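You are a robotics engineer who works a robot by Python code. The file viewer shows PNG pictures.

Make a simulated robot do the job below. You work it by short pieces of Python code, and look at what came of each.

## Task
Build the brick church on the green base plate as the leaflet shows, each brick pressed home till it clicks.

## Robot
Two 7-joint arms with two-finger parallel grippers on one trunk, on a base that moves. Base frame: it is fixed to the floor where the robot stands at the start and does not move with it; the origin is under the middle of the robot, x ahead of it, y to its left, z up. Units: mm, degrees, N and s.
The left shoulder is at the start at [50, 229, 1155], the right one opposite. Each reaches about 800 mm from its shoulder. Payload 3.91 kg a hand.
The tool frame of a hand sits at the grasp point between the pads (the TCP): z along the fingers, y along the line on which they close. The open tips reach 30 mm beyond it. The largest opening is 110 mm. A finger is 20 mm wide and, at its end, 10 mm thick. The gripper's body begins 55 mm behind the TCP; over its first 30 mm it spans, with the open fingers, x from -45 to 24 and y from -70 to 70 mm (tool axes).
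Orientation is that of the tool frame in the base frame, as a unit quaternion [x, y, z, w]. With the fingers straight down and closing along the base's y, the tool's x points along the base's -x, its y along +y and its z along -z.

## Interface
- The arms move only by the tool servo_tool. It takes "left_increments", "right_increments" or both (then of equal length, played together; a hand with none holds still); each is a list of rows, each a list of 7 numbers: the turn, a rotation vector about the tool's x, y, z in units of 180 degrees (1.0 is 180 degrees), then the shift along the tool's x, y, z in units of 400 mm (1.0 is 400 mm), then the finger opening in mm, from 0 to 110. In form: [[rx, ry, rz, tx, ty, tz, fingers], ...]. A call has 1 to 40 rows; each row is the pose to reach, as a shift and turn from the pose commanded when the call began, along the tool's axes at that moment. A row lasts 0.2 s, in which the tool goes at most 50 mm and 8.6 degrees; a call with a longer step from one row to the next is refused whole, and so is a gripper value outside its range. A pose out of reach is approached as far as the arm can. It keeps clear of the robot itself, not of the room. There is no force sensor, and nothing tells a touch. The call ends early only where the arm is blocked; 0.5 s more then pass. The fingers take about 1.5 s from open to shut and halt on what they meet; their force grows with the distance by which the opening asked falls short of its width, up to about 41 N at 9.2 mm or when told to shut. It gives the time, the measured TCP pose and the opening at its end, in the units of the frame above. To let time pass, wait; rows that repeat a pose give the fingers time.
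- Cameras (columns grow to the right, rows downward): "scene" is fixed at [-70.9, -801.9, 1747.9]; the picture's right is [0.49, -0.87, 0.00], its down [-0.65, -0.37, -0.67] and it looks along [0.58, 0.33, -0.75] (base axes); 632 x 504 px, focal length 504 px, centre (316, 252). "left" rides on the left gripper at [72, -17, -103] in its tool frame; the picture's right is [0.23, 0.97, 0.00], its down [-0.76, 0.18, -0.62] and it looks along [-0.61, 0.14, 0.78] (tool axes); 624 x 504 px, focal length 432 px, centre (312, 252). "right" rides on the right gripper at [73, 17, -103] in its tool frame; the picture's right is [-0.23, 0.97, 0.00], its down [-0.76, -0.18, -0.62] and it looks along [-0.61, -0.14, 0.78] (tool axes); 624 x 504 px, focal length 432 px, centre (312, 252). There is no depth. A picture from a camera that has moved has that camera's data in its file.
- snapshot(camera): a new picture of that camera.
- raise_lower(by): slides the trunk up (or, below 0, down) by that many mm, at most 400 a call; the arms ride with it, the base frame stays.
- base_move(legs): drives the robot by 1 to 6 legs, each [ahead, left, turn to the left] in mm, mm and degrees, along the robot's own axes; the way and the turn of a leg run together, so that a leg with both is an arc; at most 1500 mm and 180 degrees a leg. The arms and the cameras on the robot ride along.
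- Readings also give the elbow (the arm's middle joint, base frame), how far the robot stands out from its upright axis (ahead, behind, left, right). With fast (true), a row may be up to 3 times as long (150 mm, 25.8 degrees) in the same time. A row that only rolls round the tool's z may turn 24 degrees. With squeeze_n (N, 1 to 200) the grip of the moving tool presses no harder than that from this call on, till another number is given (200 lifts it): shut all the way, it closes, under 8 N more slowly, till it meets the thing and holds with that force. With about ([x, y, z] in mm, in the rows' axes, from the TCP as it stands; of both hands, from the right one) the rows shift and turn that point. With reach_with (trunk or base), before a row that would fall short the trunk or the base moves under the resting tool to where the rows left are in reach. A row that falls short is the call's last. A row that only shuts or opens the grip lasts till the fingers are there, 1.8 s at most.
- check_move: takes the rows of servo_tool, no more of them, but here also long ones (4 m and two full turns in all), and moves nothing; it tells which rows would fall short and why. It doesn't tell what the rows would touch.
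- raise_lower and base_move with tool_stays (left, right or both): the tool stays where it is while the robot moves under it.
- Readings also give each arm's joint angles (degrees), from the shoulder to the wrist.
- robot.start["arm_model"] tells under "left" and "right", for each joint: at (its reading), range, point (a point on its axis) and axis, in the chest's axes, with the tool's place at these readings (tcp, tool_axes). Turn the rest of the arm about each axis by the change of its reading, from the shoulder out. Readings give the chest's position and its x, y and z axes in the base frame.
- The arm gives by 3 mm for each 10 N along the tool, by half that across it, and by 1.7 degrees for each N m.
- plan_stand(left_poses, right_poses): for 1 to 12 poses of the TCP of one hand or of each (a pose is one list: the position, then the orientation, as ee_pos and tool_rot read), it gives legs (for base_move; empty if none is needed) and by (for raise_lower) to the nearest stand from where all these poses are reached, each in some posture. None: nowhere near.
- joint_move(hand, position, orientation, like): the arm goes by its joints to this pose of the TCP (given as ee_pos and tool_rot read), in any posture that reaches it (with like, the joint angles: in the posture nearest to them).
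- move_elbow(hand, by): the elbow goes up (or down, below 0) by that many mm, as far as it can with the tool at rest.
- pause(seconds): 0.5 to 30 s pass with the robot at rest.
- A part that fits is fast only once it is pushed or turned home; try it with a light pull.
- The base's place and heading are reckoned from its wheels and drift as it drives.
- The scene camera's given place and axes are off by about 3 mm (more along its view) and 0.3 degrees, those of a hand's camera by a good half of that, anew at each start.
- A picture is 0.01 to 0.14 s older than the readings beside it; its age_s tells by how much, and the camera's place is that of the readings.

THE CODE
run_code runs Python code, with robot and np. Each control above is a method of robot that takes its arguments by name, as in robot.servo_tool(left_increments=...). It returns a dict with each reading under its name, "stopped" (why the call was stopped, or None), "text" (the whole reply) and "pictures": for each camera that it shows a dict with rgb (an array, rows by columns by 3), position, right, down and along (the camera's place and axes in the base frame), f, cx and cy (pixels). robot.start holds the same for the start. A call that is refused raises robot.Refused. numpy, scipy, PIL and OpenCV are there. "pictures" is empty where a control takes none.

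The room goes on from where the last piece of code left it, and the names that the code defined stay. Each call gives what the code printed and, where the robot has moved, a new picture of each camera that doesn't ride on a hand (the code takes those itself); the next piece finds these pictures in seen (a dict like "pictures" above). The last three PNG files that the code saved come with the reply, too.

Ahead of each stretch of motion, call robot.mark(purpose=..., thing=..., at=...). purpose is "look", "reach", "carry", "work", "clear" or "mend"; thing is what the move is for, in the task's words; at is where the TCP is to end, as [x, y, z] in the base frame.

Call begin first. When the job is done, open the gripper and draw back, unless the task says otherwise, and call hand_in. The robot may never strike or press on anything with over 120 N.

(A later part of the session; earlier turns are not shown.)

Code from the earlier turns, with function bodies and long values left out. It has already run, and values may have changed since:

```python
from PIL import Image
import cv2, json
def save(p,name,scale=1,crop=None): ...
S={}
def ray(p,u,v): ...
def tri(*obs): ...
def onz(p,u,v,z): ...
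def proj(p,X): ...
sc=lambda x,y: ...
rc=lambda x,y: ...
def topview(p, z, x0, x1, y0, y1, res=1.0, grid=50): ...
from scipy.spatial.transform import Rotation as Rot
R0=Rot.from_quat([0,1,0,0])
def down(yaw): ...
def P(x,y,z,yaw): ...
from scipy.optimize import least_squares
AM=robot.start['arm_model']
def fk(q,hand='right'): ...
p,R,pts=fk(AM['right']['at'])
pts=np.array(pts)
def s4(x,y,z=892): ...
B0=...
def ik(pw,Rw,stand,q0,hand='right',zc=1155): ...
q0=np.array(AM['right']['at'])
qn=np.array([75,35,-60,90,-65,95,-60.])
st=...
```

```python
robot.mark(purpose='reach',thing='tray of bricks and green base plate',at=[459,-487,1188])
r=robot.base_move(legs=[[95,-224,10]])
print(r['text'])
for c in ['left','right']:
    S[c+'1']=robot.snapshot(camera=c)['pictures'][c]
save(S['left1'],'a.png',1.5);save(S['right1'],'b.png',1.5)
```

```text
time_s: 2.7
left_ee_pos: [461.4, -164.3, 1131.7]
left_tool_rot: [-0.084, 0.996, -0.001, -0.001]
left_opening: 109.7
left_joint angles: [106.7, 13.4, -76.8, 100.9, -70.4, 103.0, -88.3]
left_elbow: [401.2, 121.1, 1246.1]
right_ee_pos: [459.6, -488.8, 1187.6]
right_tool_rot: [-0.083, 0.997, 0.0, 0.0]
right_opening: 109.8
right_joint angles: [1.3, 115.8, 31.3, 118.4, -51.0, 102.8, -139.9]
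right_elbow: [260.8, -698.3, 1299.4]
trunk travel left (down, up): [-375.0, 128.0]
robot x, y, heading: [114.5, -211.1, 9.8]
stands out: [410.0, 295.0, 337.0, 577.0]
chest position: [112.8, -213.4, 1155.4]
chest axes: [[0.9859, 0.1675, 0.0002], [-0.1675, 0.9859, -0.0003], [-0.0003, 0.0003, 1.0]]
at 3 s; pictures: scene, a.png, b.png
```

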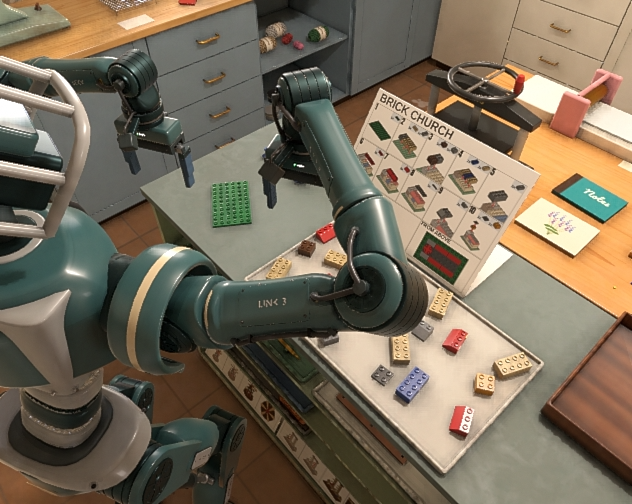

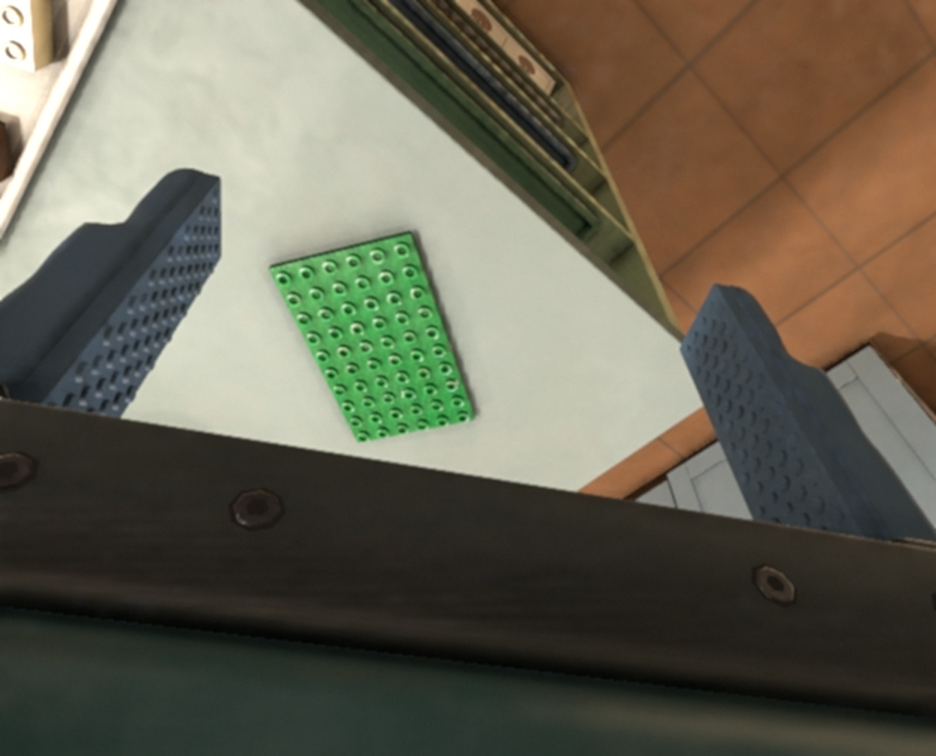

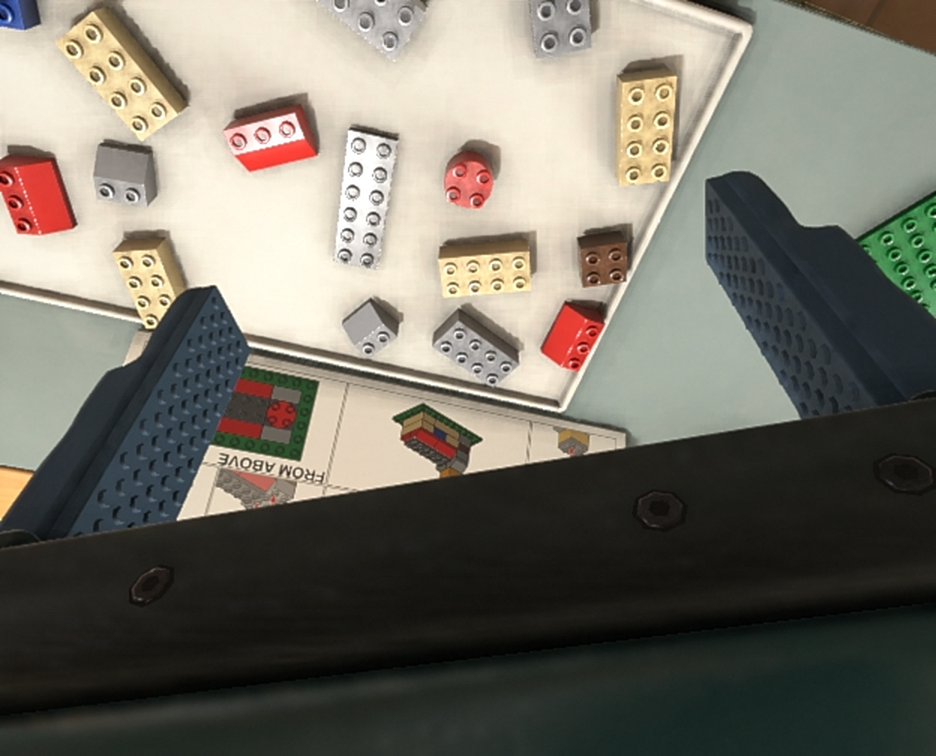

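```python
from scipy.spatial.transform import Slerp
last=r
def pose_of(r,h): return np.array(r[h+'_ee_pos'],float),Rot.from_quat(r[h+'_tool_rot'])
print(r['right_tool_rot'],r['right_ee_pos'], S['right1']['position'],repr(S['right1']['right'].tolist()))
# nominal camera mounts (tool frame), from the start pictures
CAM={}
for h in('left','right'):
    ms=[]
    for rr,p in((robot.start,S[h]),(r,S[h+'1'])):
        t,R=pose_of(rr,h)
        ms.append((R.inv().apply(p['position']-t),R.inv().as_matrix()@np.c_[p['right'],p['down'],p['along']]))
        print(h,ms[-1][0],np.round(ms[-1][1].T,4).tolist())
    CAM[h]=(np.mean([m[0] for m in ms],0),Rot.from_matrix([m[1] for m in ms]).mean().as_matrix())
def vcam(h,t,R):
    c,M=CAM[h];W=R.as_matrix()@M
    return dict(position=t+R.apply(c),right=W[:,0],down=W[:,1],along=W[:,2],f=432.2,cx=312.,cy=252.)
LB0=np.array([783,-366,872.]);LB1=np.array([651,-763,872.]);LUP=np.array([96,-32,279.])
def leaf(a,b): return LB0+(LB1-LB0)*a+LUP*b
def tilt(yaw,pitch): return Rot.from_euler('z',yaw,degrees=True)*Rot.from_euler('y',-pitch,degrees=True)*R0
for t,yw,pi in [((560,-490,1190),-8,30),((560,-490,1190),-5,38),((590,-500,1170),-5,40)]:
    c=vcam('right',np.array(t,float),tilt(yw,pi))
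    print(t,c['position'],[np.round(proj(c,leaf(a,b))).tolist() for a,b in[(.2,.9),(.8,.9),(1,.9),(.2,.6),(0,.3),(1,.3),(.5,0)]], np.linalg.norm(leaf(.3,.75)-c['position']))
    print(ik(t,tilt(yw,pi),(113,-213,9.7),qn))
for x,y in [(271,267),(412,232),(472,419),(358,442)]: print(onz(S['left1'],x/1.5,y/1.5,877))
```

```text
[-0.083, 0.997, 0.0, 0.0] [459.6, -488.8, 1187.6] [ 384.9 -486.1 1292. ] [0.0614, 0.9981, 0.0004]
left [  71.6  -18.3 -104.9] [[0.2284, 0.9736, -0.0014], [-0.7619, 0.1778, -0.6228], [-0.6061, 0.1433, 0.7824]]
left [  73.46  -15.74 -102.81] [[0.2263, 0.9741, -0.0007], [-0.7607, 0.1763, -0.6246], [-0.6082, 0.1418, 0.781]]
right [  72.8   14.6 -102.9] [[-0.2287, 0.9735, -0.0006], [-0.7613, -0.1793, -0.6231], [-0.6067, -0.1421, 0.7821]]
right [  73.23   15.01 -104.4 ] [[-0.2256, 0.9742, -0.0004], [-0.7623, -0.1769, -0.6225], [-0.6066, -0.1401, 0.7827]]
(560, -490, 1190) [ 448.12 -459.32 1243.26] [[423.0, 273.0], [151.0, 304.0], [58.0, 315.0], [411.0, 178.0], [487.0, 75.0], [40.0, 121.0], [256.0, 5.0]] 404.49365782945625
(array([  94.15,   71.06,  -51.04,  121.08,  -95.2 ,  113.6 , -119.28]), np.float64(0.00017901614806072757), array([ 361.95, -695.1 , 1175.88]))
(560, -490, 1190) [ 440.4  -464.67 1226.73] [[399.0, 234.0], [126.0, 268.0], [28.0, 280.0], [390.0, 138.0], [470.0, 31.0], [-10.0, 70.0], [227.0, -58.0]] 404.67136861255955
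(array([  91.84,   75.46,  -49.38,  126.84,  -99.24,  106.6 , -121.69]), np.float64(0.00019851417707378988), array([ 341.54, -706.82, 1170.98]))
(590, -500, 1170) [ 469.2  -474.57 1202.47] [[411.0, 235.0], [111.0, 275.0], [3.0, 289.0], [402.0, 130.0], [490.0, 8.0], [-49.0, 55.0], [218.0, -94.0]] 368.4293963472514
(array([  88.13,   77.51,  -52.53,  124.97, -105.04,   98.95, -124.82]), np.float64(0.00020188392141059944), array([ 333.  , -711.29, 1164.46]))
[ 620.42 -228.96  877.  ]
[ 564.4  -156.17  877.  ]
[689.06 -64.44 877.  ]
[ 744.6  -135.66  877.  ]
at 3 s; pictures: none, as the robot has not moved
```

```python
CAM['left']=(np.array([72.3,-17,-103.3]),CAM['left'][1]);CAM['right']=(np.array([73,16.,-103.3]),CAM['right'][1])
cmd={h:pose_of(r,h) for h in('left','right')}
grip={'left':110.,'right':110.}
def rows_of(h,poses):
    p0,R_0=cmd[h];out=[]
    for p,R,g in poses:
        out.append([float(x) for x in np.r_[(R_0.inv()*R).as_rotvec()/np.pi,R_0.inv().apply(np.asarray(p)-p0)/400,g]])
    return out
def path(h,pts,R1=None,g1=None,rr=(0.,1.),gr=(0.,0.8),blend=60,vmax=46,wmax=8.2,v0=14,v1=8,acc=14):
    """smooth path through pts; turn and finger change are spread over shares of the way"""
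    p0,Ra=cmd[h];g0=grip[h];R1=Ra if R1 is None else R1;g1=g0 if g1 is None else g1
    Pn=[p0]+[np.array(p,float) for p in pts];D=[Pn[0]]
    def line(a,b): 
        n=max(2,int(np.linalg.norm(b-a)/0.5));return list(a+(b-a)*np.linspace(0,1,n)[1:,None])
    for i in range(1,len(Pn)-1):
        a,b,c=Pn[i-1:i+2];la,lc=np.linalg.norm(b-a),np.linalg.norm(c-b)
        da=min(blend,la*(0.7 if i==1 else 0.5));dc=min(blend,lc*(0.7 if i==len(Pn)-2 else 0.5))
        s=b+(a-b)*da/max(la,1e-9);e=b+(c-b)*dc/max(lc,1e-9)
        D+=line(D[-1],s);t=np.linspace(0,1,200)[1:,None];D+=list((1-t)**2*s+2*t*(1-t)*b+t*t*e)
    D+=line(D[-1],Pn[-1]);D=np.array(D)
    s=np.r_[0,np.cumsum(np.linalg.norm(np.diff(D,axis=0),axis=1))];L=max(s[-1],1e-6)
    f=np.linspace(0,1,1500);Q=np.stack([np.interp(f*L,s,D[:,k]) for k in range(3)],1)
    rv=(Ra.inv()*R1).as_rotvec();ang=np.degrees(np.linalg.norm(rv))
    fr=np.clip((f-rr[0])/(rr[1]-rr[0]),0,1);fg=np.clip((f-gr[0])/(gr[1]-gr[0]),0,1)
    v=np.minimum(vmax,np.minimum(np.sqrt(v0**2+2*acc*f*L),np.sqrt(v1**2+2*acc*(1-f)*L)))
    dt=np.maximum(L/1499/v[1:],np.diff(fr)*ang/wmax);T=np.r_[0,np.cumsum(dt)]
    n=max(1,int(np.ceil(T[-1])));out=[]
    for k in range(1,n+1):
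        x=np.interp(T[-1]*k/n,T,f)
        out.append((np.array([np.interp(x,f,Q[:,j]) for j in range(3)]),Ra*Rot.from_rotvec(rv*np.interp(x,f,fr)),g0+(g1-g0)*np.interp(x,f,fg)))
    return out
LOG=[]
def brief(r,h):
    p,R=pose_of(r,h);e=np.degrees((R*cmd[h][1].inv()).as_rotvec())
    print(f"t={r['time_s']} {h} pos {p} -cmd {p-cmd[h][0]} rot {e} open {r[h+'_opening']} q {r[h+'_joint angles']} chest z {r['chest position'][2]} stopped={r['stopped']}")
def play(h,poses,quiet=False,**kw):
    global last
    r=robot.servo_tool(**{h+'_increments':rows_of(h,poses)},**kw);last=r
    cmd[h]=(np.array(poses[-1][0],float),poses[-1][1]);grip[h]=float(poses[-1][2])
    LOG.append((h,cmd[h],{k:v for k,v in r.items() if k!='pictures'}))
    if not quiet: brief(r,h)
    if r['stopped']: print(r['text']);raise RuntimeError('stopped')
    return r
def check(h,poses): return robot.check_move(**{h+'_increments':rows_of(h,poses)})['text']
def snap(c): 
    p=robot.snapshot(camera=c)['pictures'][c]
    if c in cmd: p['cmd']=cmd[c]
    return p
C0=np.array([660,-145,870.])
RL=tilt(-42,48);camL=np.array([410,68,1000.]);tL=camL-RL.apply(CAM['left'][0])
c=vcam('left',tL,RL);u_=np.array([.8,.6,0]);v_=np.array([-.6,.8,0])
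print(tL,[np.round(proj(c,C0+a*u_+b*v_+[0,0,z])).tolist() for a,b,z in[(-80,48,0),(80,48,0),(-80,-48,0),(80,-48,0),(48,0,130),(-64,0,70)]])
pl=path('left',[tL],RL);print(len(pl));print(check('left',pl))
print(ik(tL,RL,(113,-213,9.7),np.array(AM['left']['at']),'left'))
```

```text
[514.38  -3.1  984.61] [[185.0, 45.0], [409.0, 119.0], [178.0, 99.0], [353.0, 150.0], [316.0, 284.0], [185.0, 176.0]]
10
every row is in reach
(array([  83.01,   66.96,  -91.56,  129.32, -110.23,   38.82, -162.39]), np.float64(0.00041680618847282386), array([ 213.56,  318.01, 1137.48]))
at 3 s; pictures: scene
```

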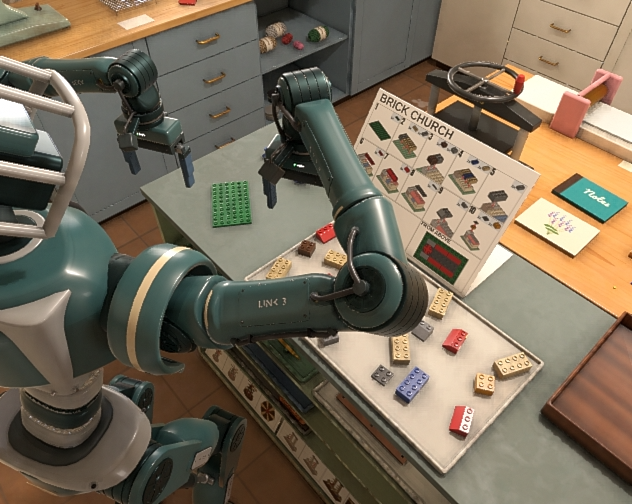

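```python
robot.mark(purpose='clear',thing='green base plate (left hand out of the way, watching it)',at=[float(x) for x in tL])
play('left',pl)
tR=np.array([590,-495,1172.]);RR=tilt(-11,39)
ql,e,_=ik(tR,RR,(113,-213,9.7),qn);print(ql,e)
robot.mark(purpose='look',thing='leaflet',at=[float(x) for x in tR])
r=robot.joint_move(hand='right',position=tR.tolist(),orientation=RR.as_quat().tolist(),like=ql.tolist())
cmd['right']=(tR,RR);last=r;print(r['text'])
S['left2']=snap('left');S['right2']=snap('right')
save(S['left2'],'a.png',2,(0,0,624,340))
Image.fromarray(S['right2']['rgb'][:340][::-1,::-1]).resize((624*2,340*2),Image.LANCZOS).save('b.png')
```

```text
t=5.1 left pos [514.5  -2.  985.9] -cmd [0.12 1.1  1.29] rot [ 0.26 -0.51  0.13] open 109.7 q [78.6, 67.4, -86.7, 129.5, -110.6, 40.2, -163.6] chest z 1154.6 stopped=None
[  90.98   73.71  -54.99  124.31 -106.9   104.66 -118.  ] 0.000178453220081939
time_s: 8.8
left_ee_pos: [514.6, -2.0, 985.5]
left_tool_rot: [0.327, 0.853, -0.142, 0.382]
left_opening: 109.7
left_joint angles: [79.6, 67.3, -88.1, 129.4, -110.9, 39.8, -163.1]
left_elbow: [212.9, 318.0, 1133.3]
right_ee_pos: [589.9, -494.7, 1172.1]
right_tool_rot: [0.09, 0.938, -0.032, 0.332]
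right_opening: 109.8
right_joint angles: [93.9, 74.1, -58.4, 124.4, -106.4, 103.6, -117.6]
right_elbow: [347.6, -703.1, 1168.1]
trunk travel left (down, up): [-375.0, 128.0]
robot x, y, heading: [114.7, -211.4, 9.8]
stands out: [500.0, 295.0, 568.0, 590.0]
chest position: [114.1, -215.0, 1155.5]
chest axes: [[0.9859, 0.1675, 0.0], [-0.1675, 0.9859, 0.0], [0.0, 0.0, 1.0]]
at 9 s; pictures: scene, a.png, b.png
```

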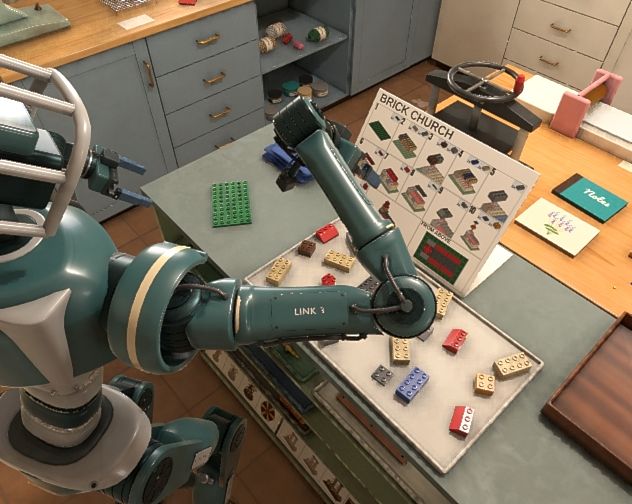

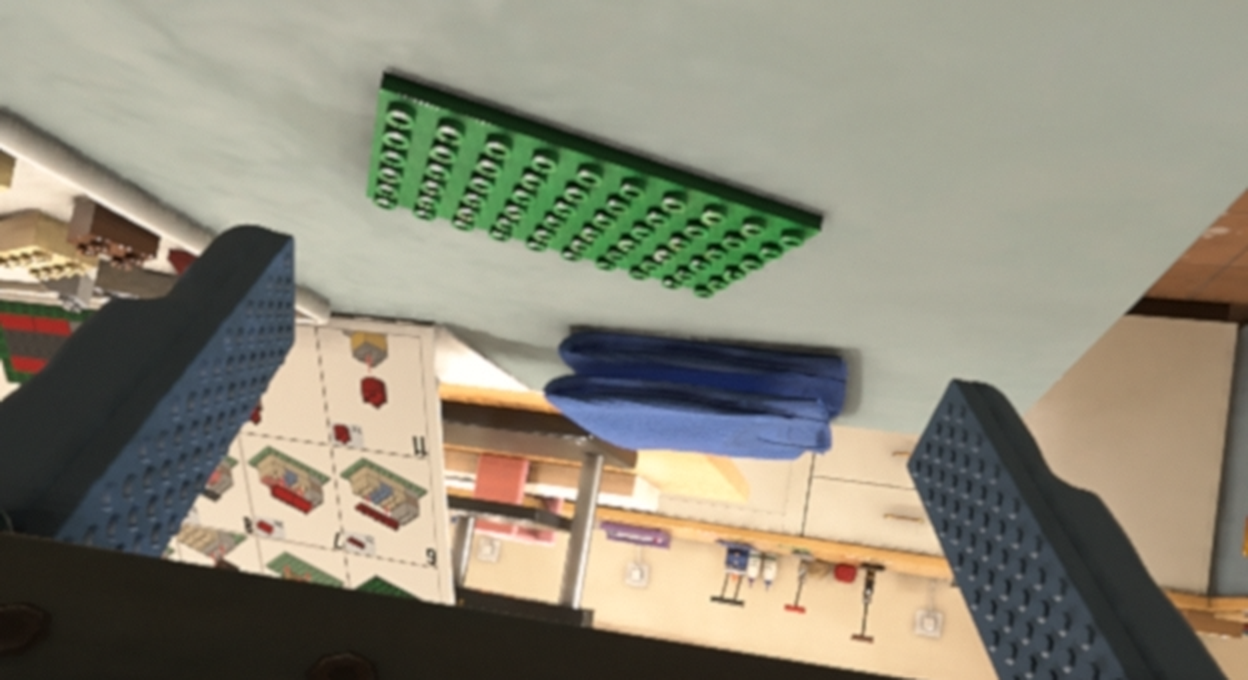

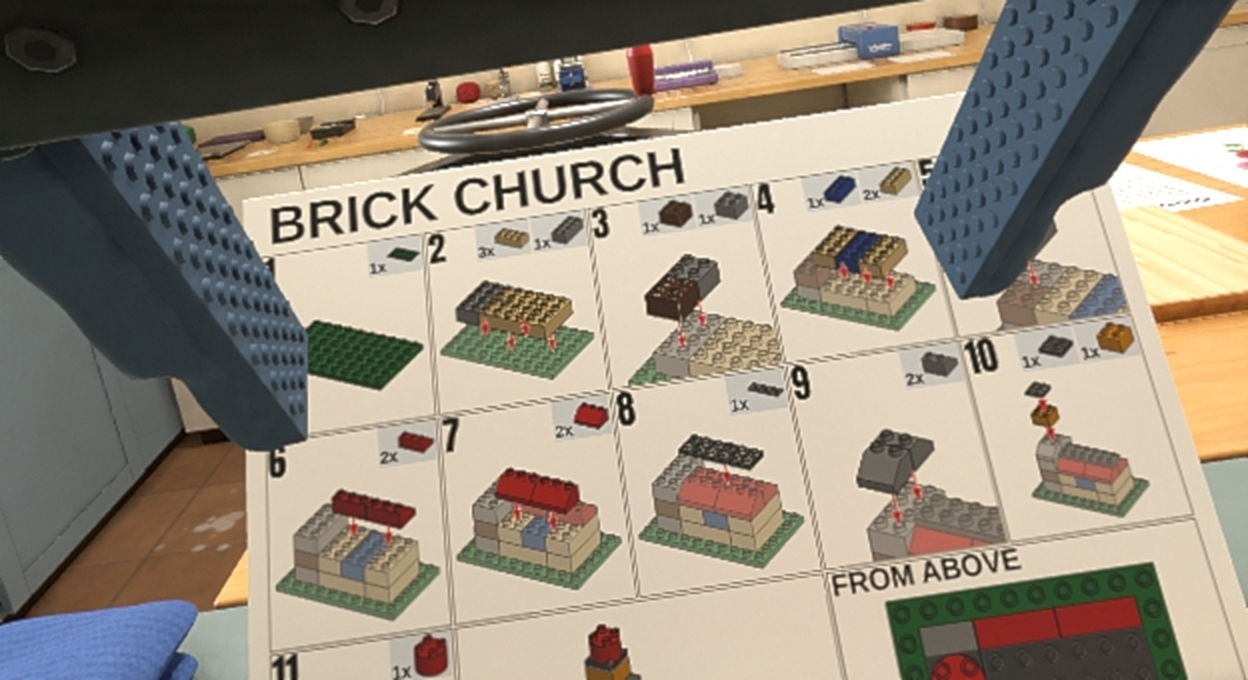

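```python
ims=[snap('right')['rgb'].astype(float) for i in range(4)]
L=np.mean(ims,0).astype(np.uint8)[:340][::-1,::-1].copy()
save(L,'a.png',6,(210,75,480,200))
save(L,'b.png',6,(130,185,410,320))
save(L,'c.png',6,(395,150,600,340))
```

```text
at 9 s; pictures: a.png, b.png, c.png
```

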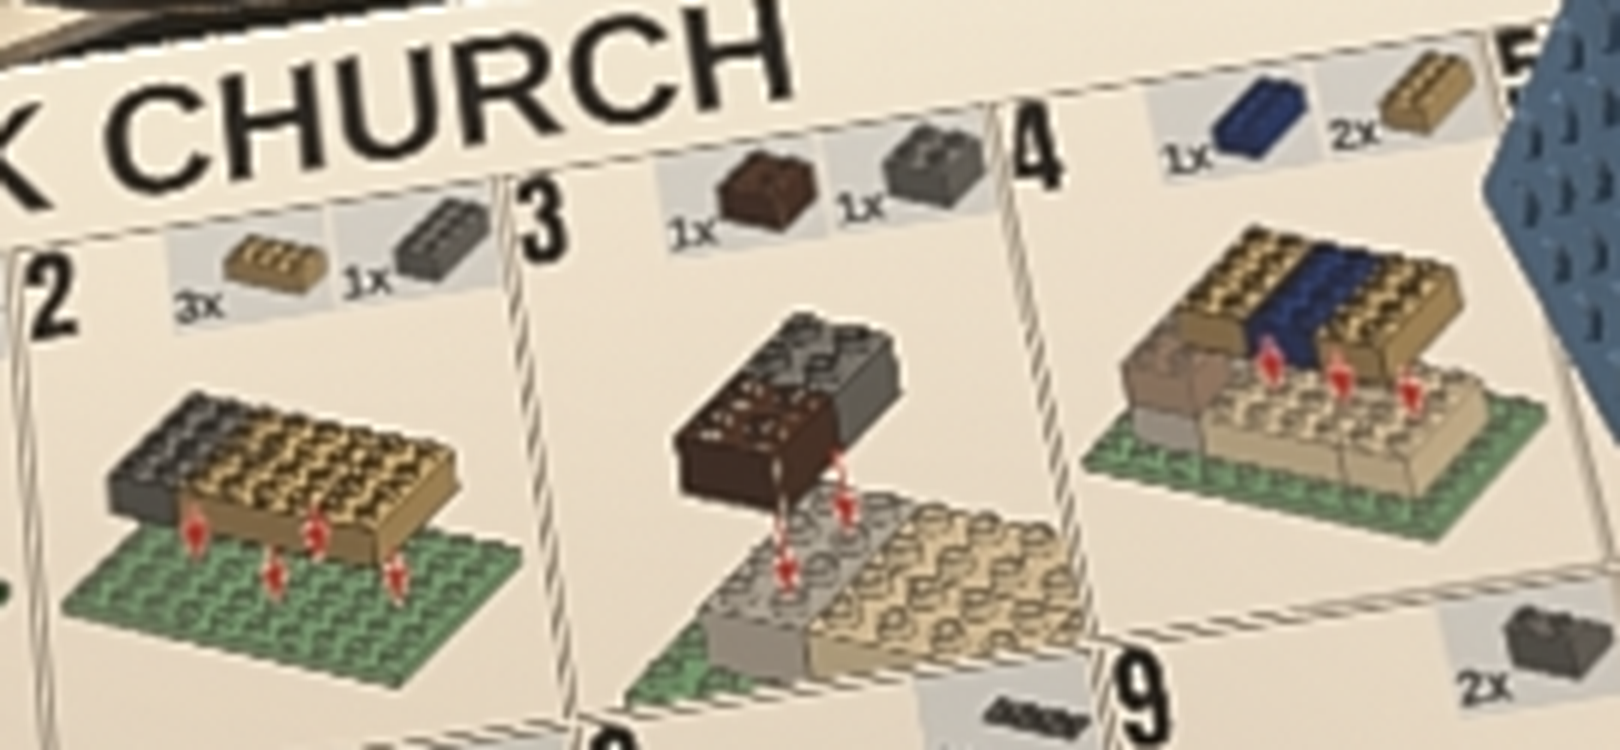

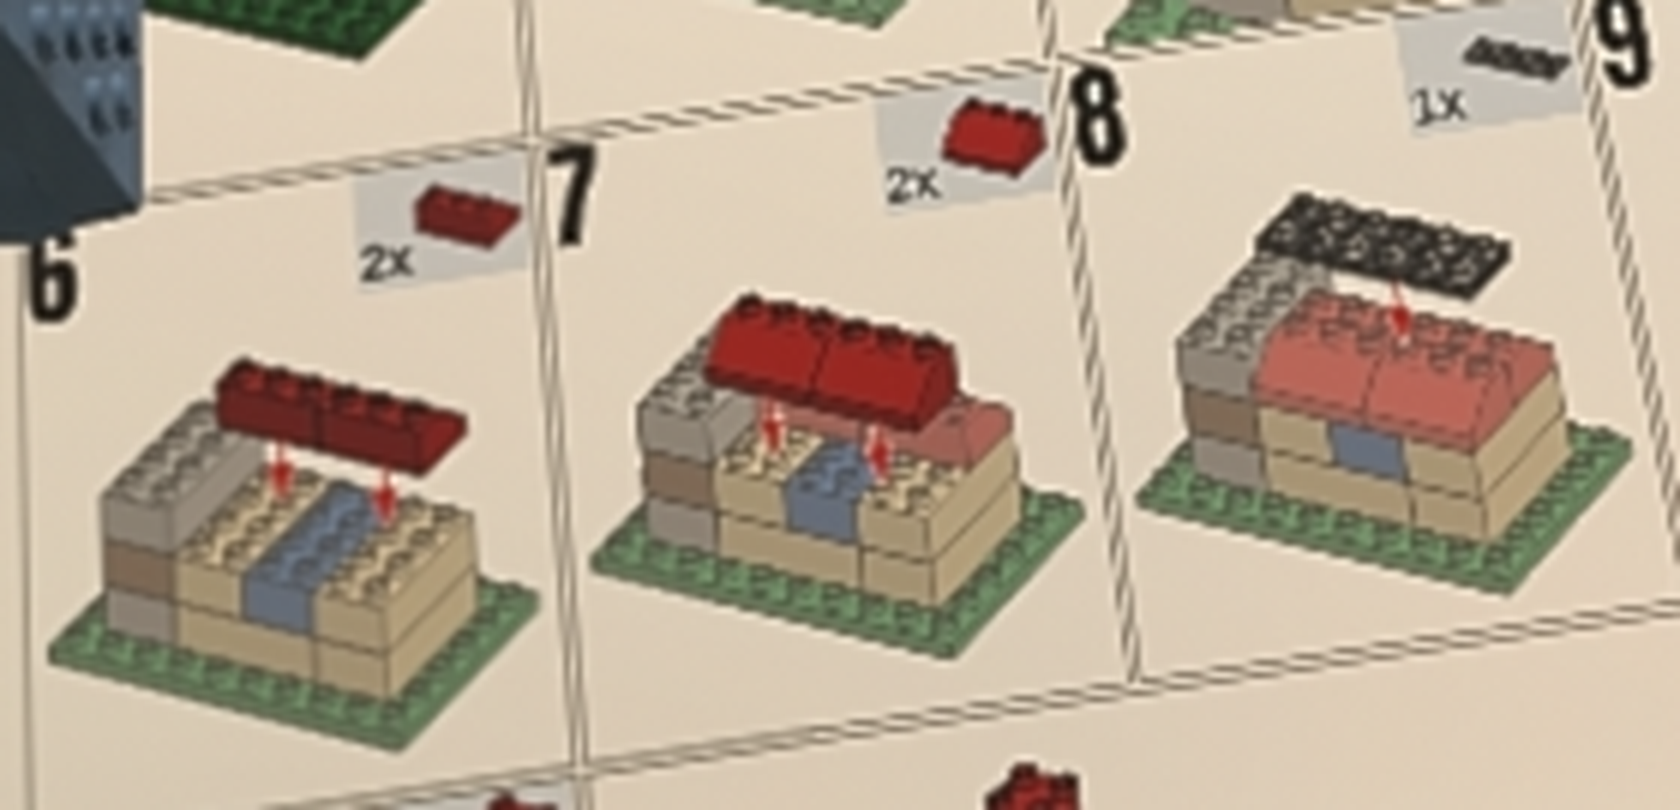

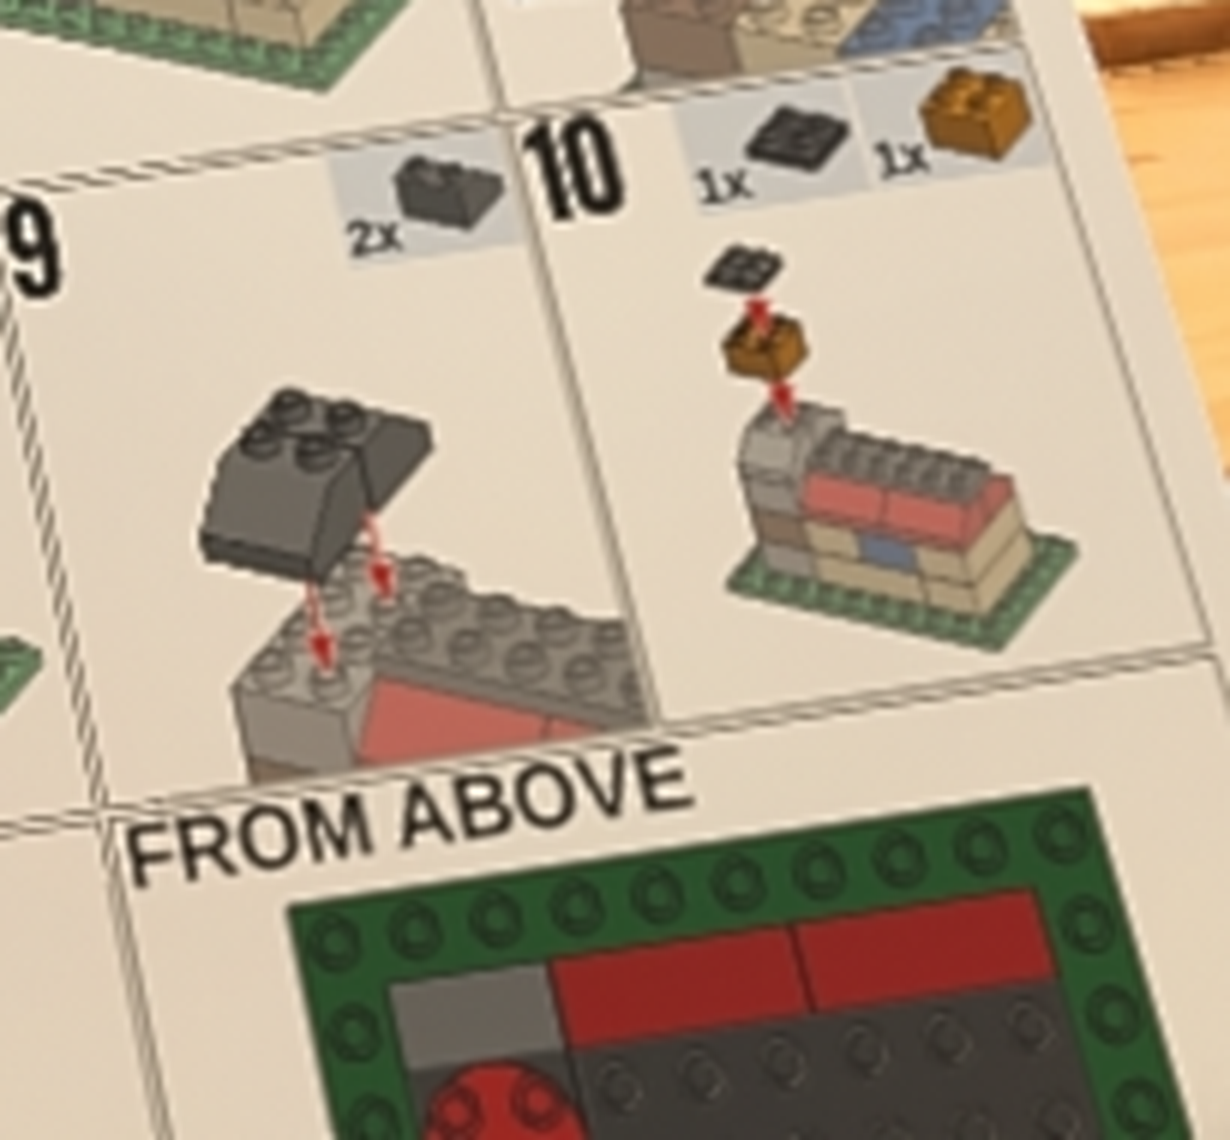

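```python
from scipy.ndimage import map_coordinates, gaussian_filter
G=dict(P=16.,H=19.2,HP=6.4,HB=6.4,rs=4.7,rh=3.2,hs=4.0,gap=0.1,lip=4.)
def shape(kind,g=None):
    """local frame: origin bottom centre, x long axis (slopes: x along stud row, slope falls to +y). Returns convex solids and edges."""
    g=g or G;P=g['P']
    nx,ny,h,typ={'b24':(4,2,g['H'],'box'),'b22':(2,2,g['H'],'box'),'p26':(6,2,g['HP'],'box'),'p22':(2,2,g['HP'],'box'),'base':(10,6,g['HB'],'box'),
      's3':(3,2,g['H'],'slope'),'s2':(2,2,g['H'],'slope'),'rnd':(2,2,g['H'],'round')}[kind]
    a,b=nx*P/2-g['gap'],ny*P/2-g['gap']
    studs=[((i-(nx-1)/2)*P,(j-(ny-1)/2)*P) for i in range(nx) for j in range(ny) if not(typ=='slope' and j==1)]
    prof=[(-b,0),(b,0),(b,h),(-b,h)] if typ!='slope' else [(-b,0),(b,0),(b,g['lip']),(0,h),(-b,h)]
    return dict(a=a,b=b,h=h,typ=typ,studs=np.array(studs),prof=prof)
def samples(kind,g=None,ns=14,step=2.5,holes=True):
    g=g or G;s=shape(kind,g);s0=shape(kind,G0);X=[];T=[];K=[]
    def seg(p,q,n,k):
        p=np.array(p,float);q=np.array(q,float);t=(np.arange(n)+.5)/n
        X.append(p+(q-p)*t[:,None]);T.append(np.tile((q-p)/np.linalg.norm(q-p),(n,1)));K.append(np.full(n,k))
    def circ(c,r,z,n,k):
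        t=(np.arange(n)+.5)/n*2*np.pi
        X.append(np.c_[c[0]+r*np.cos(t),c[1]+r*np.sin(t),np.full(n,z)]);T.append(np.c_[-np.sin(t),np.cos(t),0*t]);K.append(np.full(n,k))
    a=s['a']
    if s['typ']=='round':
        circ((0,0),a,s['h'],48,0);circ((0,0),a,0,48,1)
    else:
        pr=s['prof'];p0=s0['prof']
        for i,(y,z) in enumerate(pr):
            seg((-a,y,z),(a,y,z),int(2*s0['a']/step),1 if z==0 else 0)
            y2,z2=pr[(i+1)%len(pr)];n=max(1,int(np.linalg.norm(np.subtract(p0[i],p0[(i+1)%len(pr)]))/step))
            for x in(-a,a): seg((x,y,z),(x,y2,z2),n,1 if z==0 and z2==0 else 0)
    for c in s['studs']:
        circ(c,g['rs'],s['h']+g['hs'],ns,2)
        if holes: circ(c,g['rh'],s['h']+g['hs'],ns-4,3)
        circ(c,g['rs'],s['h'],ns,4)
    return np.vstack(X),np.vstack(T),np.concatenate(K)
G0=dict(G)
def hit_convex(o,D,N,d):
    # segment o -> o+D ; solid N.x<=d
    den=D@N.T;num=d-N@o
    with np.errstate(divide='ignore',invalid='ignore'): t=num/den
    t0=np.max(np.where(den<0,t,0),1);t1=np.min(np.where(den>0,t,1),1)
    return (t0<t1)&(t0<1)&(t1>0)
def occluded(kind,pose,campos,Xw,eps=0.15):
    s=shape(kind);t,R=pose;o=R.inv().apply(campos-t);D=R.inv().apply(Xw-t)-o
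    def cyl(c,r,z0,z1):
        oc=o[:2]-c;A=(D[:,:2]**2).sum(1);B=D[:,:2]@oc;C=oc@oc-r*r;q=B*B-A*C;ok=q>0;q=np.sqrt(np.maximum(q,0))
        ta,tb=(-B-q)/A,(-B+q)/A;za,zb=(z0-o[2])/D[:,2],(z1-o[2])/D[:,2]
        return ok&(np.maximum(np.maximum(ta,np.minimum(za,zb)),0)<np.minimum(np.minimum(tb,np.maximum(za,zb)),1))
    if s['typ']=='round': m=cyl(np.zeros(2),s['a']-eps,-1,s['h']-eps)
    else:
        N=[(1,0,0),(-1,0,0)];d=[s['a']-eps]*2;pr=s['prof']
        for i,(y,z) in enumerate(pr):
            y2,z2=pr[(i+1)%len(pr)];n=np.array([0,z2-z,-(y2-y)]);n=n/np.linalg.norm(n);N.append(n);d.append(n@[0,y,z]-eps)
        m=hit_convex(o,D,np.array(N,float),np.array(d))
    for c in s['studs']: m|=cyl(c,G['rs']-eps,s['h']-1,s['h']+G['hs']-eps)
    return m
def PZ(x,y,z,yaw,rx=0,ry=0): return (np.array([x,y,z],float),Rot.from_euler('z',yaw,degrees=True)*Rot.from_rotvec([rx,ry,0],degrees=True))
def compose(A,B): return (A[0]+A[1].apply(B[0]),A[1]*B[1])
def inv(A): return (-A[1].inv().apply(A[0]),A[1].inv())
def world_pts(items,g=None,**kw):
    o=[samples(k,g,**kw) for k,_ in items]
    return (np.vstack([ps[1].apply(s[0])+ps[0] for s,(k,ps) in zip(o,items)]),np.vstack([ps[1].apply(s[1]) for s,(k,ps) in zip(o,items)]),np.concatenate([s[2] for s in o]))
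def visible(p,items,X,mask=None):
    m=np.ones(len(X),bool)
    for k,ps in items: m&=~occluded(k,ps,p['position'],X)
    uv=proj(p,X);h,w=p['rgb'].shape[:2]
    m&=(uv[:,0]>3)&(uv[:,0]<w-4)&(uv[:,1]>3)&(uv[:,1]<h-4)
    if mask is not None:
        ii=np.clip(uv.astype(int),0,[w-1,h-1]);m&=~mask[ii[:,1],ii[:,0]]
    return m
PXO=0.5  # pixel centres sit at +0.5
def overlay(p,items,name,scale=4,crop=None,mask=None,others=(),pad=25,flip=False):
    X,T,K=world_pts(items,ns=20,step=1.5);m=visible(p,list(items)+list(others),X,mask);uv=proj(p,X[m])
    h,w=p['rgb'].shape[:2]
    if crop is None: crop=(max(0,int(uv[:,0].min())-pad),max(0,int(uv[:,1].min())-pad),min(w,int(uv[:,0].max())+pad),min(h,int(uv[:,1].max())+pad))
    im=np.array(Image.fromarray(p['rgb']).crop(crop).resize(((crop[2]-crop[0])*scale,(crop[3]-crop[1])*scale),Image.LANCZOS))
    for q in (uv-crop[:2])*scale: cv2.circle(im,(int(q[0]),int(q[1])),1,(255,0,255),-1)
    if flip: im=im[::-1,::-1].copy()
    if name: save(im,name)
    return im
def find_edges(p,X,T,rng,sig=0.6):
    if 'sm' not in p: p['sm']=np.stack([gaussian_filter(np.sqrt(p['rgb'][...,c].astype(float))*16,sig) for c in range(3)])
    uv=proj(p,X);t=proj(p,X+0.1*T)-uv;t/=np.linalg.norm(t,axis=1)[:,None]+1e-9;n=np.c_[-t[:,1],t[:,0]]
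    s=np.arange(-rng-.75,rng+.76,.25)
    Q=uv[:,None]+s[None,:,None]*n[:,None]-PXO
    I=sum(np.stack([map_coordinates(ch,[Q[...,1]+k*t[:,None,1],Q[...,0]+k*t[:,None,0]],order=1,mode='nearest') for ch in p['sm']]) for k in(-.7,0,.7))/3
    g=np.linalg.norm(I[...,4:]-I[...,:-4],axis=0);s=s[2:-2]
    pk=np.zeros_like(g,bool);pk[:,1:-1]=(g[:,1:-1]>=g[:,:-2])&(g[:,1:-1]>g[:,2:])
    sc=np.where(pk,np.sqrt(g)*np.exp(-.5*(s/(.8*rng))**2),0);j=np.clip(sc.argmax(1),1,len(s)-2);i=np.arange(len(X))
    g0,g1,g2=g[i,j-1],g[i,j],g[i,j+1];off=s[j]+.25*np.clip(.5*(g0-g2)/(g0-2*g1+g2-1e-9),-1,1)
    w=np.where(sc.max(1)>0,np.clip((g1-3)/15,0,1),0)
    return uv+off[:,None]*n,n,w
def fit(views,model,x0,prior=None,rngs=(5,3,2,1.5,1.5),kw={0:1,1:.3,2:1,3:.7,4:.5},verbose=False):
    """views: [(pic,mask,others)], model(x,i)->(items,g)"""
    x=np.array(x0,float);x0=x.copy()
    for rng in rngs:
        obs=[]
        for i,(p,mask,others) in enumerate(views):
            it,g=model(x,i);X,T,K=world_pts(it,g);X0=world_pts(it)[0]
            m=visible(p,list(it)+list(others),X0,mask)
            e,n,w=find_edges(p,X[m],T[m],rng);obs.append((m,e,n,w*np.array([kw[k] for k in K[m]])))
        def res(x,raw=False):
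            out=[]
            for i,((p,_,_),(m,e,n,w)) in enumerate(zip(views,obs)):
                it,g=model(x,i);d=((proj(p,world_pts(it,g)[0][m])-e)*n).sum(1);c=max(.5,rng/3)
                out.append(d[w>.3] if raw else np.sqrt(w)*np.sign(d)*c*np.sqrt(np.log1p((d/c)**2)))
            if prior is not None and not raw: out.append((x-x0)/np.array(prior))
            return np.concatenate(out)
        x=least_squares(res,x,diff_step=None,x_scale=1.0,max_nfev=8).x
    d=res(x,True)
    return x,dict(n=len(d),med=round(float(np.median(np.abs(d))),2),inl=round(float(np.mean(np.abs(d)<.6)),2))
l1=[(271/1.5,267/1.5),(412/1.5,234/1.5),(472/1.5,419/1.5),(358/1.5,442/1.5)];l2=[(367/2,195/2),(381/2,87/2),(822/2,228/2),(712/2,290/2)]
cs=[tri((S['left1'],*a),(S['left2'],*b)) for a,b in zip(l1,l2)];print(cs)
cs=np.array([c[0] for c in cs]);print(cs.mean(0),[np.linalg.norm(cs[i]-cs[i-1]) for i in range(4)])
```

```text
[(array([ 629.16, -229.94,  864.81]), [0.9, 0.9]), (array([ 571.69, -154.42,  865.15]), [0.3, 0.3]), (array([701.06, -59.24, 862.81]), [0.2, 0.2]), (array([ 757.26, -133.87,  863.53]), [0.5, 0.5])]
[ 664.79 -144.37  864.08] [np.float64(160.12809152669894), np.float64(94.89806317568419), np.float64(160.6234016858539), np.float64(93.43357090839025)]
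at 9 s; pictures: none, as the robot has not moved
```

```python
def m_plate(x,i):
    g=dict(G,P=x[4],rs=x[5],hs=x[6],HB=x[7],rh=x[8])
    return [('base',PZ(x[0],x[1],x[2]-g['HB'],x[3]))],g
x,info=fit([(S['left1'],None,[]),(S['left2'],None,[])],m_plate,[664.8,-144.4,864.1,36.6,16,4.7,4,6.4,3.2],rngs=(2.5,2,1.5,1.5))
print(x,info)
it=m_plate(x,0)[0]
overlay(S['left1'],it,'a.png',6,pad=8);overlay(S['left2'],it,'b.png',5,pad=8)
save(S['right1'],'c.png',6,(130,60,350,260))
```

```text
[ 664.04 -144.4   865.48   37.5    16.01    3.27    2.94    7.31    3.27] {'n': 3756, 'med': 0.38, 'inl': 0.68}
at 9 s; pictures: a.png, b.png, c.png
```

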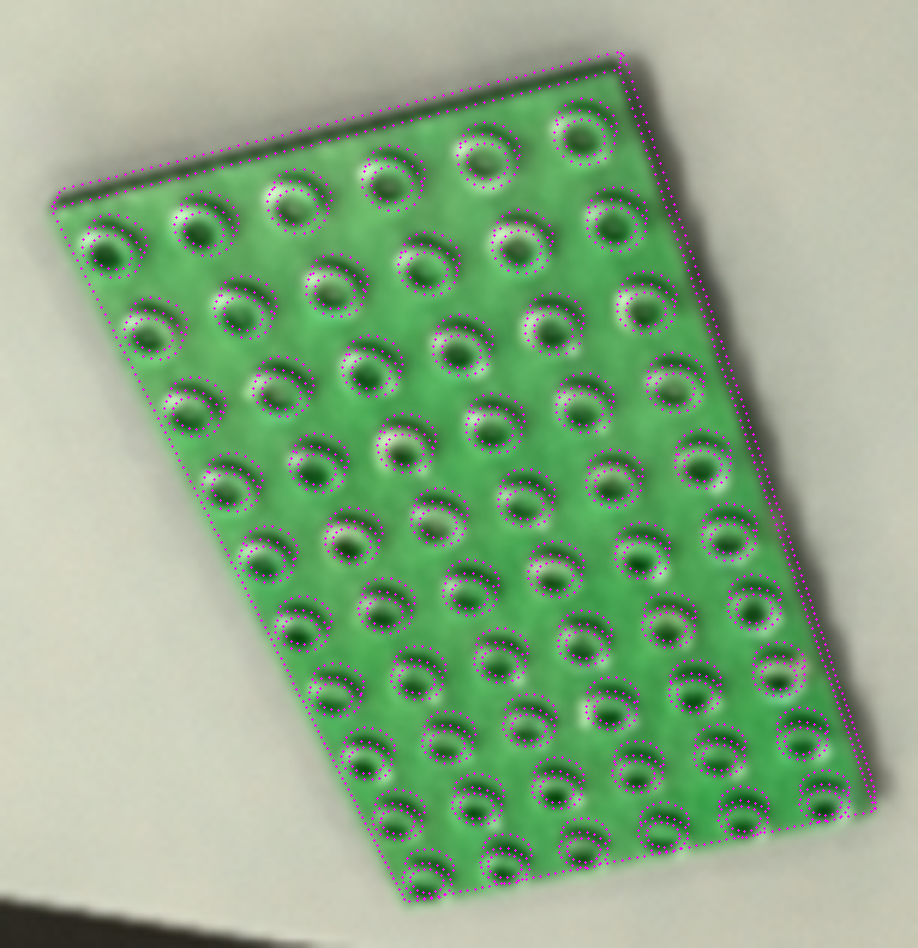

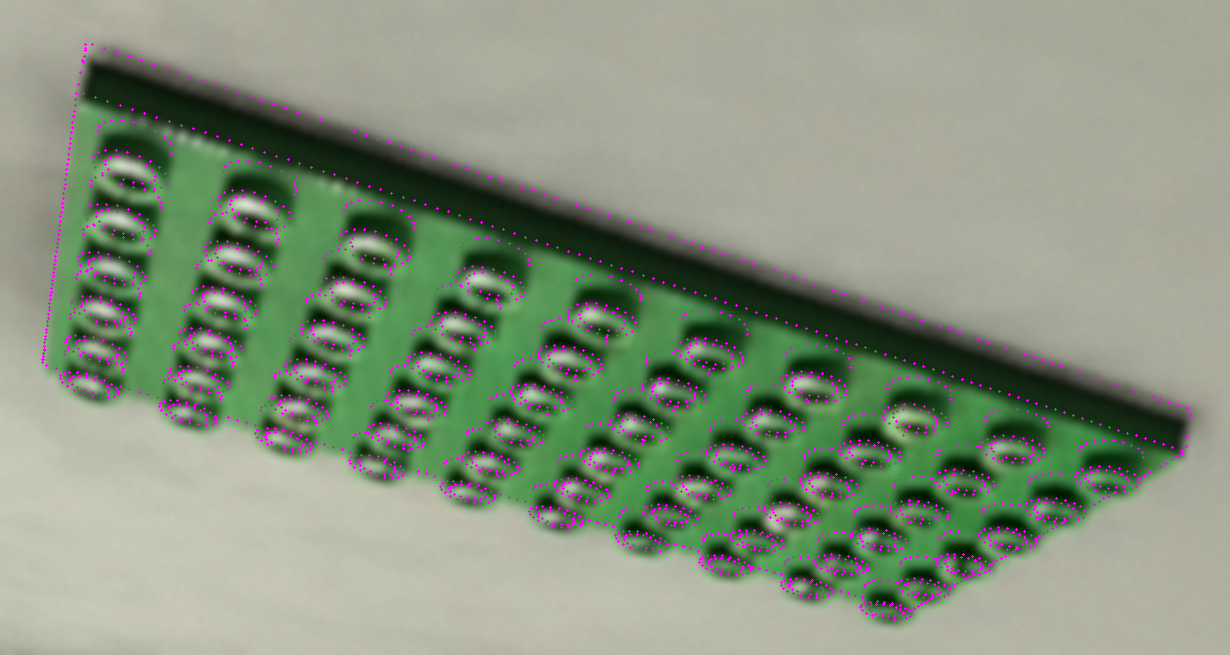

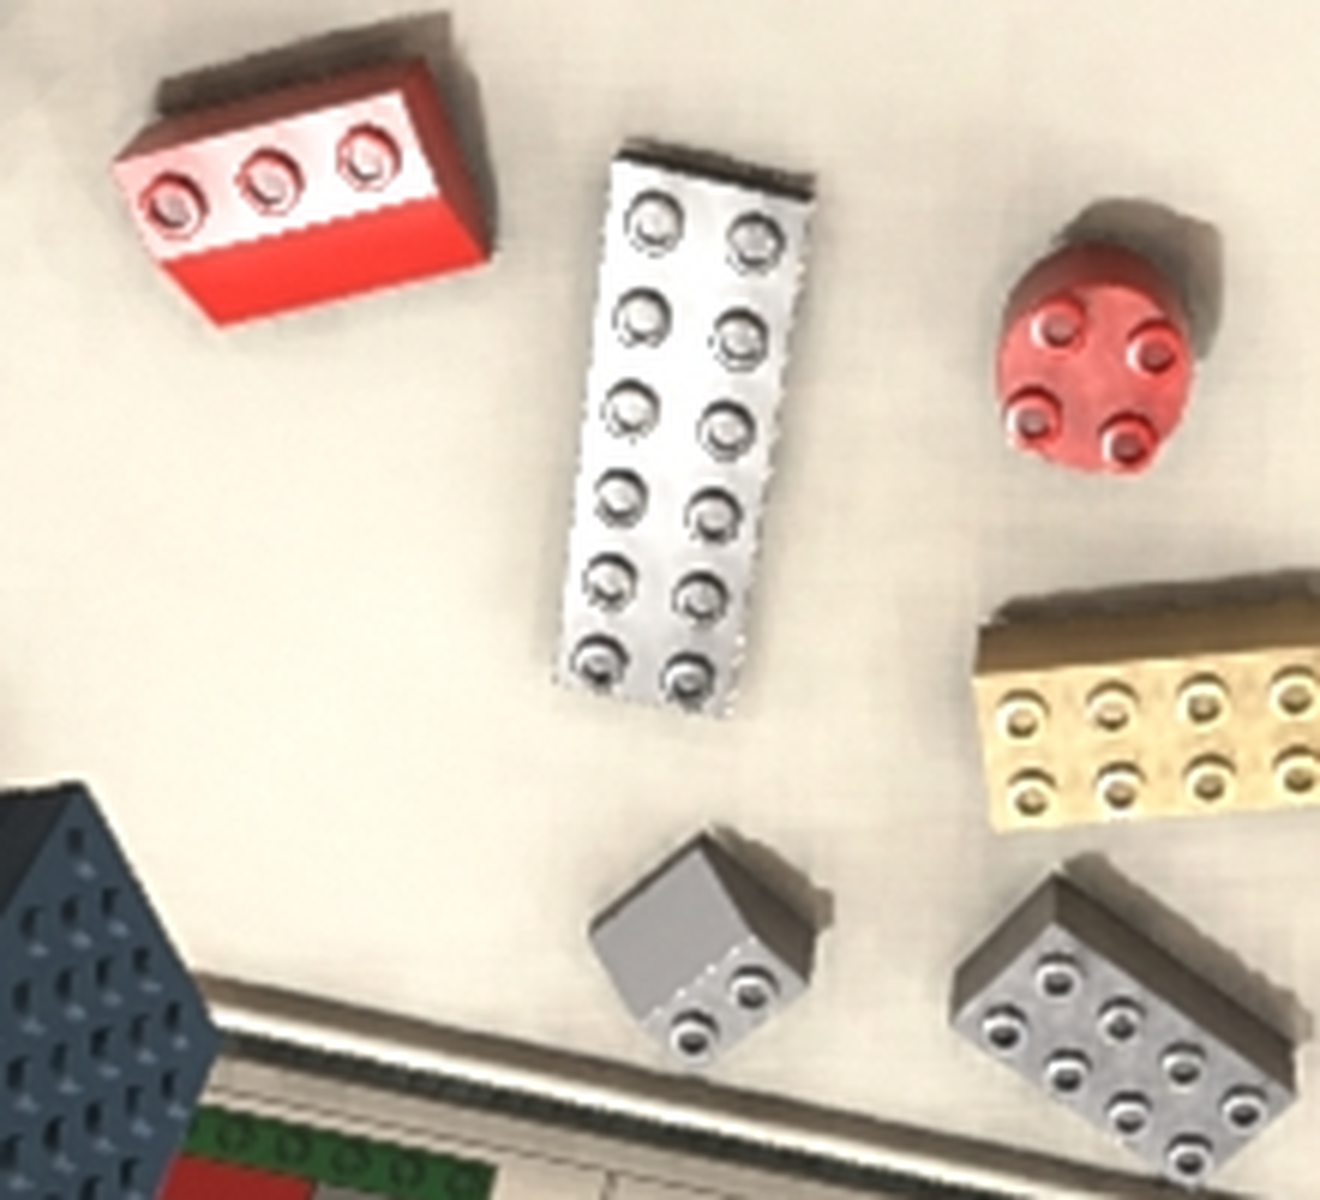

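```python
G.update(HB=4.8,HP=6.4,hs=4.0);G0.update(G)
PL=PZ(664.0,-144.4,865.3,37.5)   # centre of the plate's top face
p=S['right1']
ini={'tanA':('b24',(650,96),(647,175)),'tanB':('b24',(452,278),(515,273)),'tanD':('b24',(88,40),(152,109)),'tanC':('b24',(134,256),(160,318)),'greyB':('b24',(452,330),(500,366)),
'brown':('b22',(593,263),(615,261)),'rnd':('rnd',(456,182),(482,189)),'p26':('p26',(371,146),(355,257)),'redA':('s3',(238,141),(287,129)),'redB':('s3',(3,180),(22,225)),
'redD':('s3',(570,365),(598,325)),'gsA':('s2',(368,349),(383,338)),'gsB':('s2',(128,195),(105,191))}
ZT=863.
BR={}
for k,(kind,a,b) in ini.items():
    s=shape(kind);z=ZT+s['h']+G['hs'];a=onz(p,a[0]/1.5,a[1]/1.5,z);b=onz(p,b[0]/1.5,b[1]/1.5,z);d=b-a;yaw=np.degrees(np.arctan2(d[1],d[0]));c=(a+b)/2
    if kind[0]=='s':
        if k in('redA',): yaw+=180
        if k in('gsA','gsB'): yaw+=0
        c=c+8*np.array([-np.sin(np.radians(yaw)),np.cos(np.radians(yaw)),0])
    BR[k]=[kind,np.array([c[0],c[1],ZT,yaw])]
def items_of(keys): return [(BR[k][0],PZ(*BR[k][1])) for k in keys]
overlay(p,items_of(BR),'a.png',3,crop=(0,0,470,270))
for k in BR: print(k,BR[k])
```

```text
tanA ['b24', array([ 524.2 , -382.89,  863.  ,    4.15])]
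tanB ['b24', array([ 614.89, -489.1 ,  863.  ,   91.62])]
tanD ['b24', array([ 469.65, -693.88,  863.  ,   29.98])]
tanC ['b24', array([ 610.23, -731.05,  863.  ,   -0.28])]
greyB ['b24', array([ 678.33, -497.4 ,  863.  ,   43.92])]
brown ['b22', array([ 609.37, -404.34,  863.  ,   92.35])]
rnd ['rnd', array([ 548.3 , -495.29,  863.  ,   70.92])]
p26 ['p26', array([ 562.39, -568.69,  863.  ,  -16.91])]
redA ['s3', array([ 516.27, -619.12,  863.  ,  279.43])]
redB ['s3', array([ 542.47, -787.83,  863.  ,   -5.57])]
redD ['s3', array([ 676.88, -422.05,  863.  ,  151.83])]
gsA ['s2', array([ 662.52, -579.27,  863.  ,  126.25])]
gsB ['s2', array([ 546.94, -726.88,  863.  , -104.45])]
at 9 s; pictures: a.png
```

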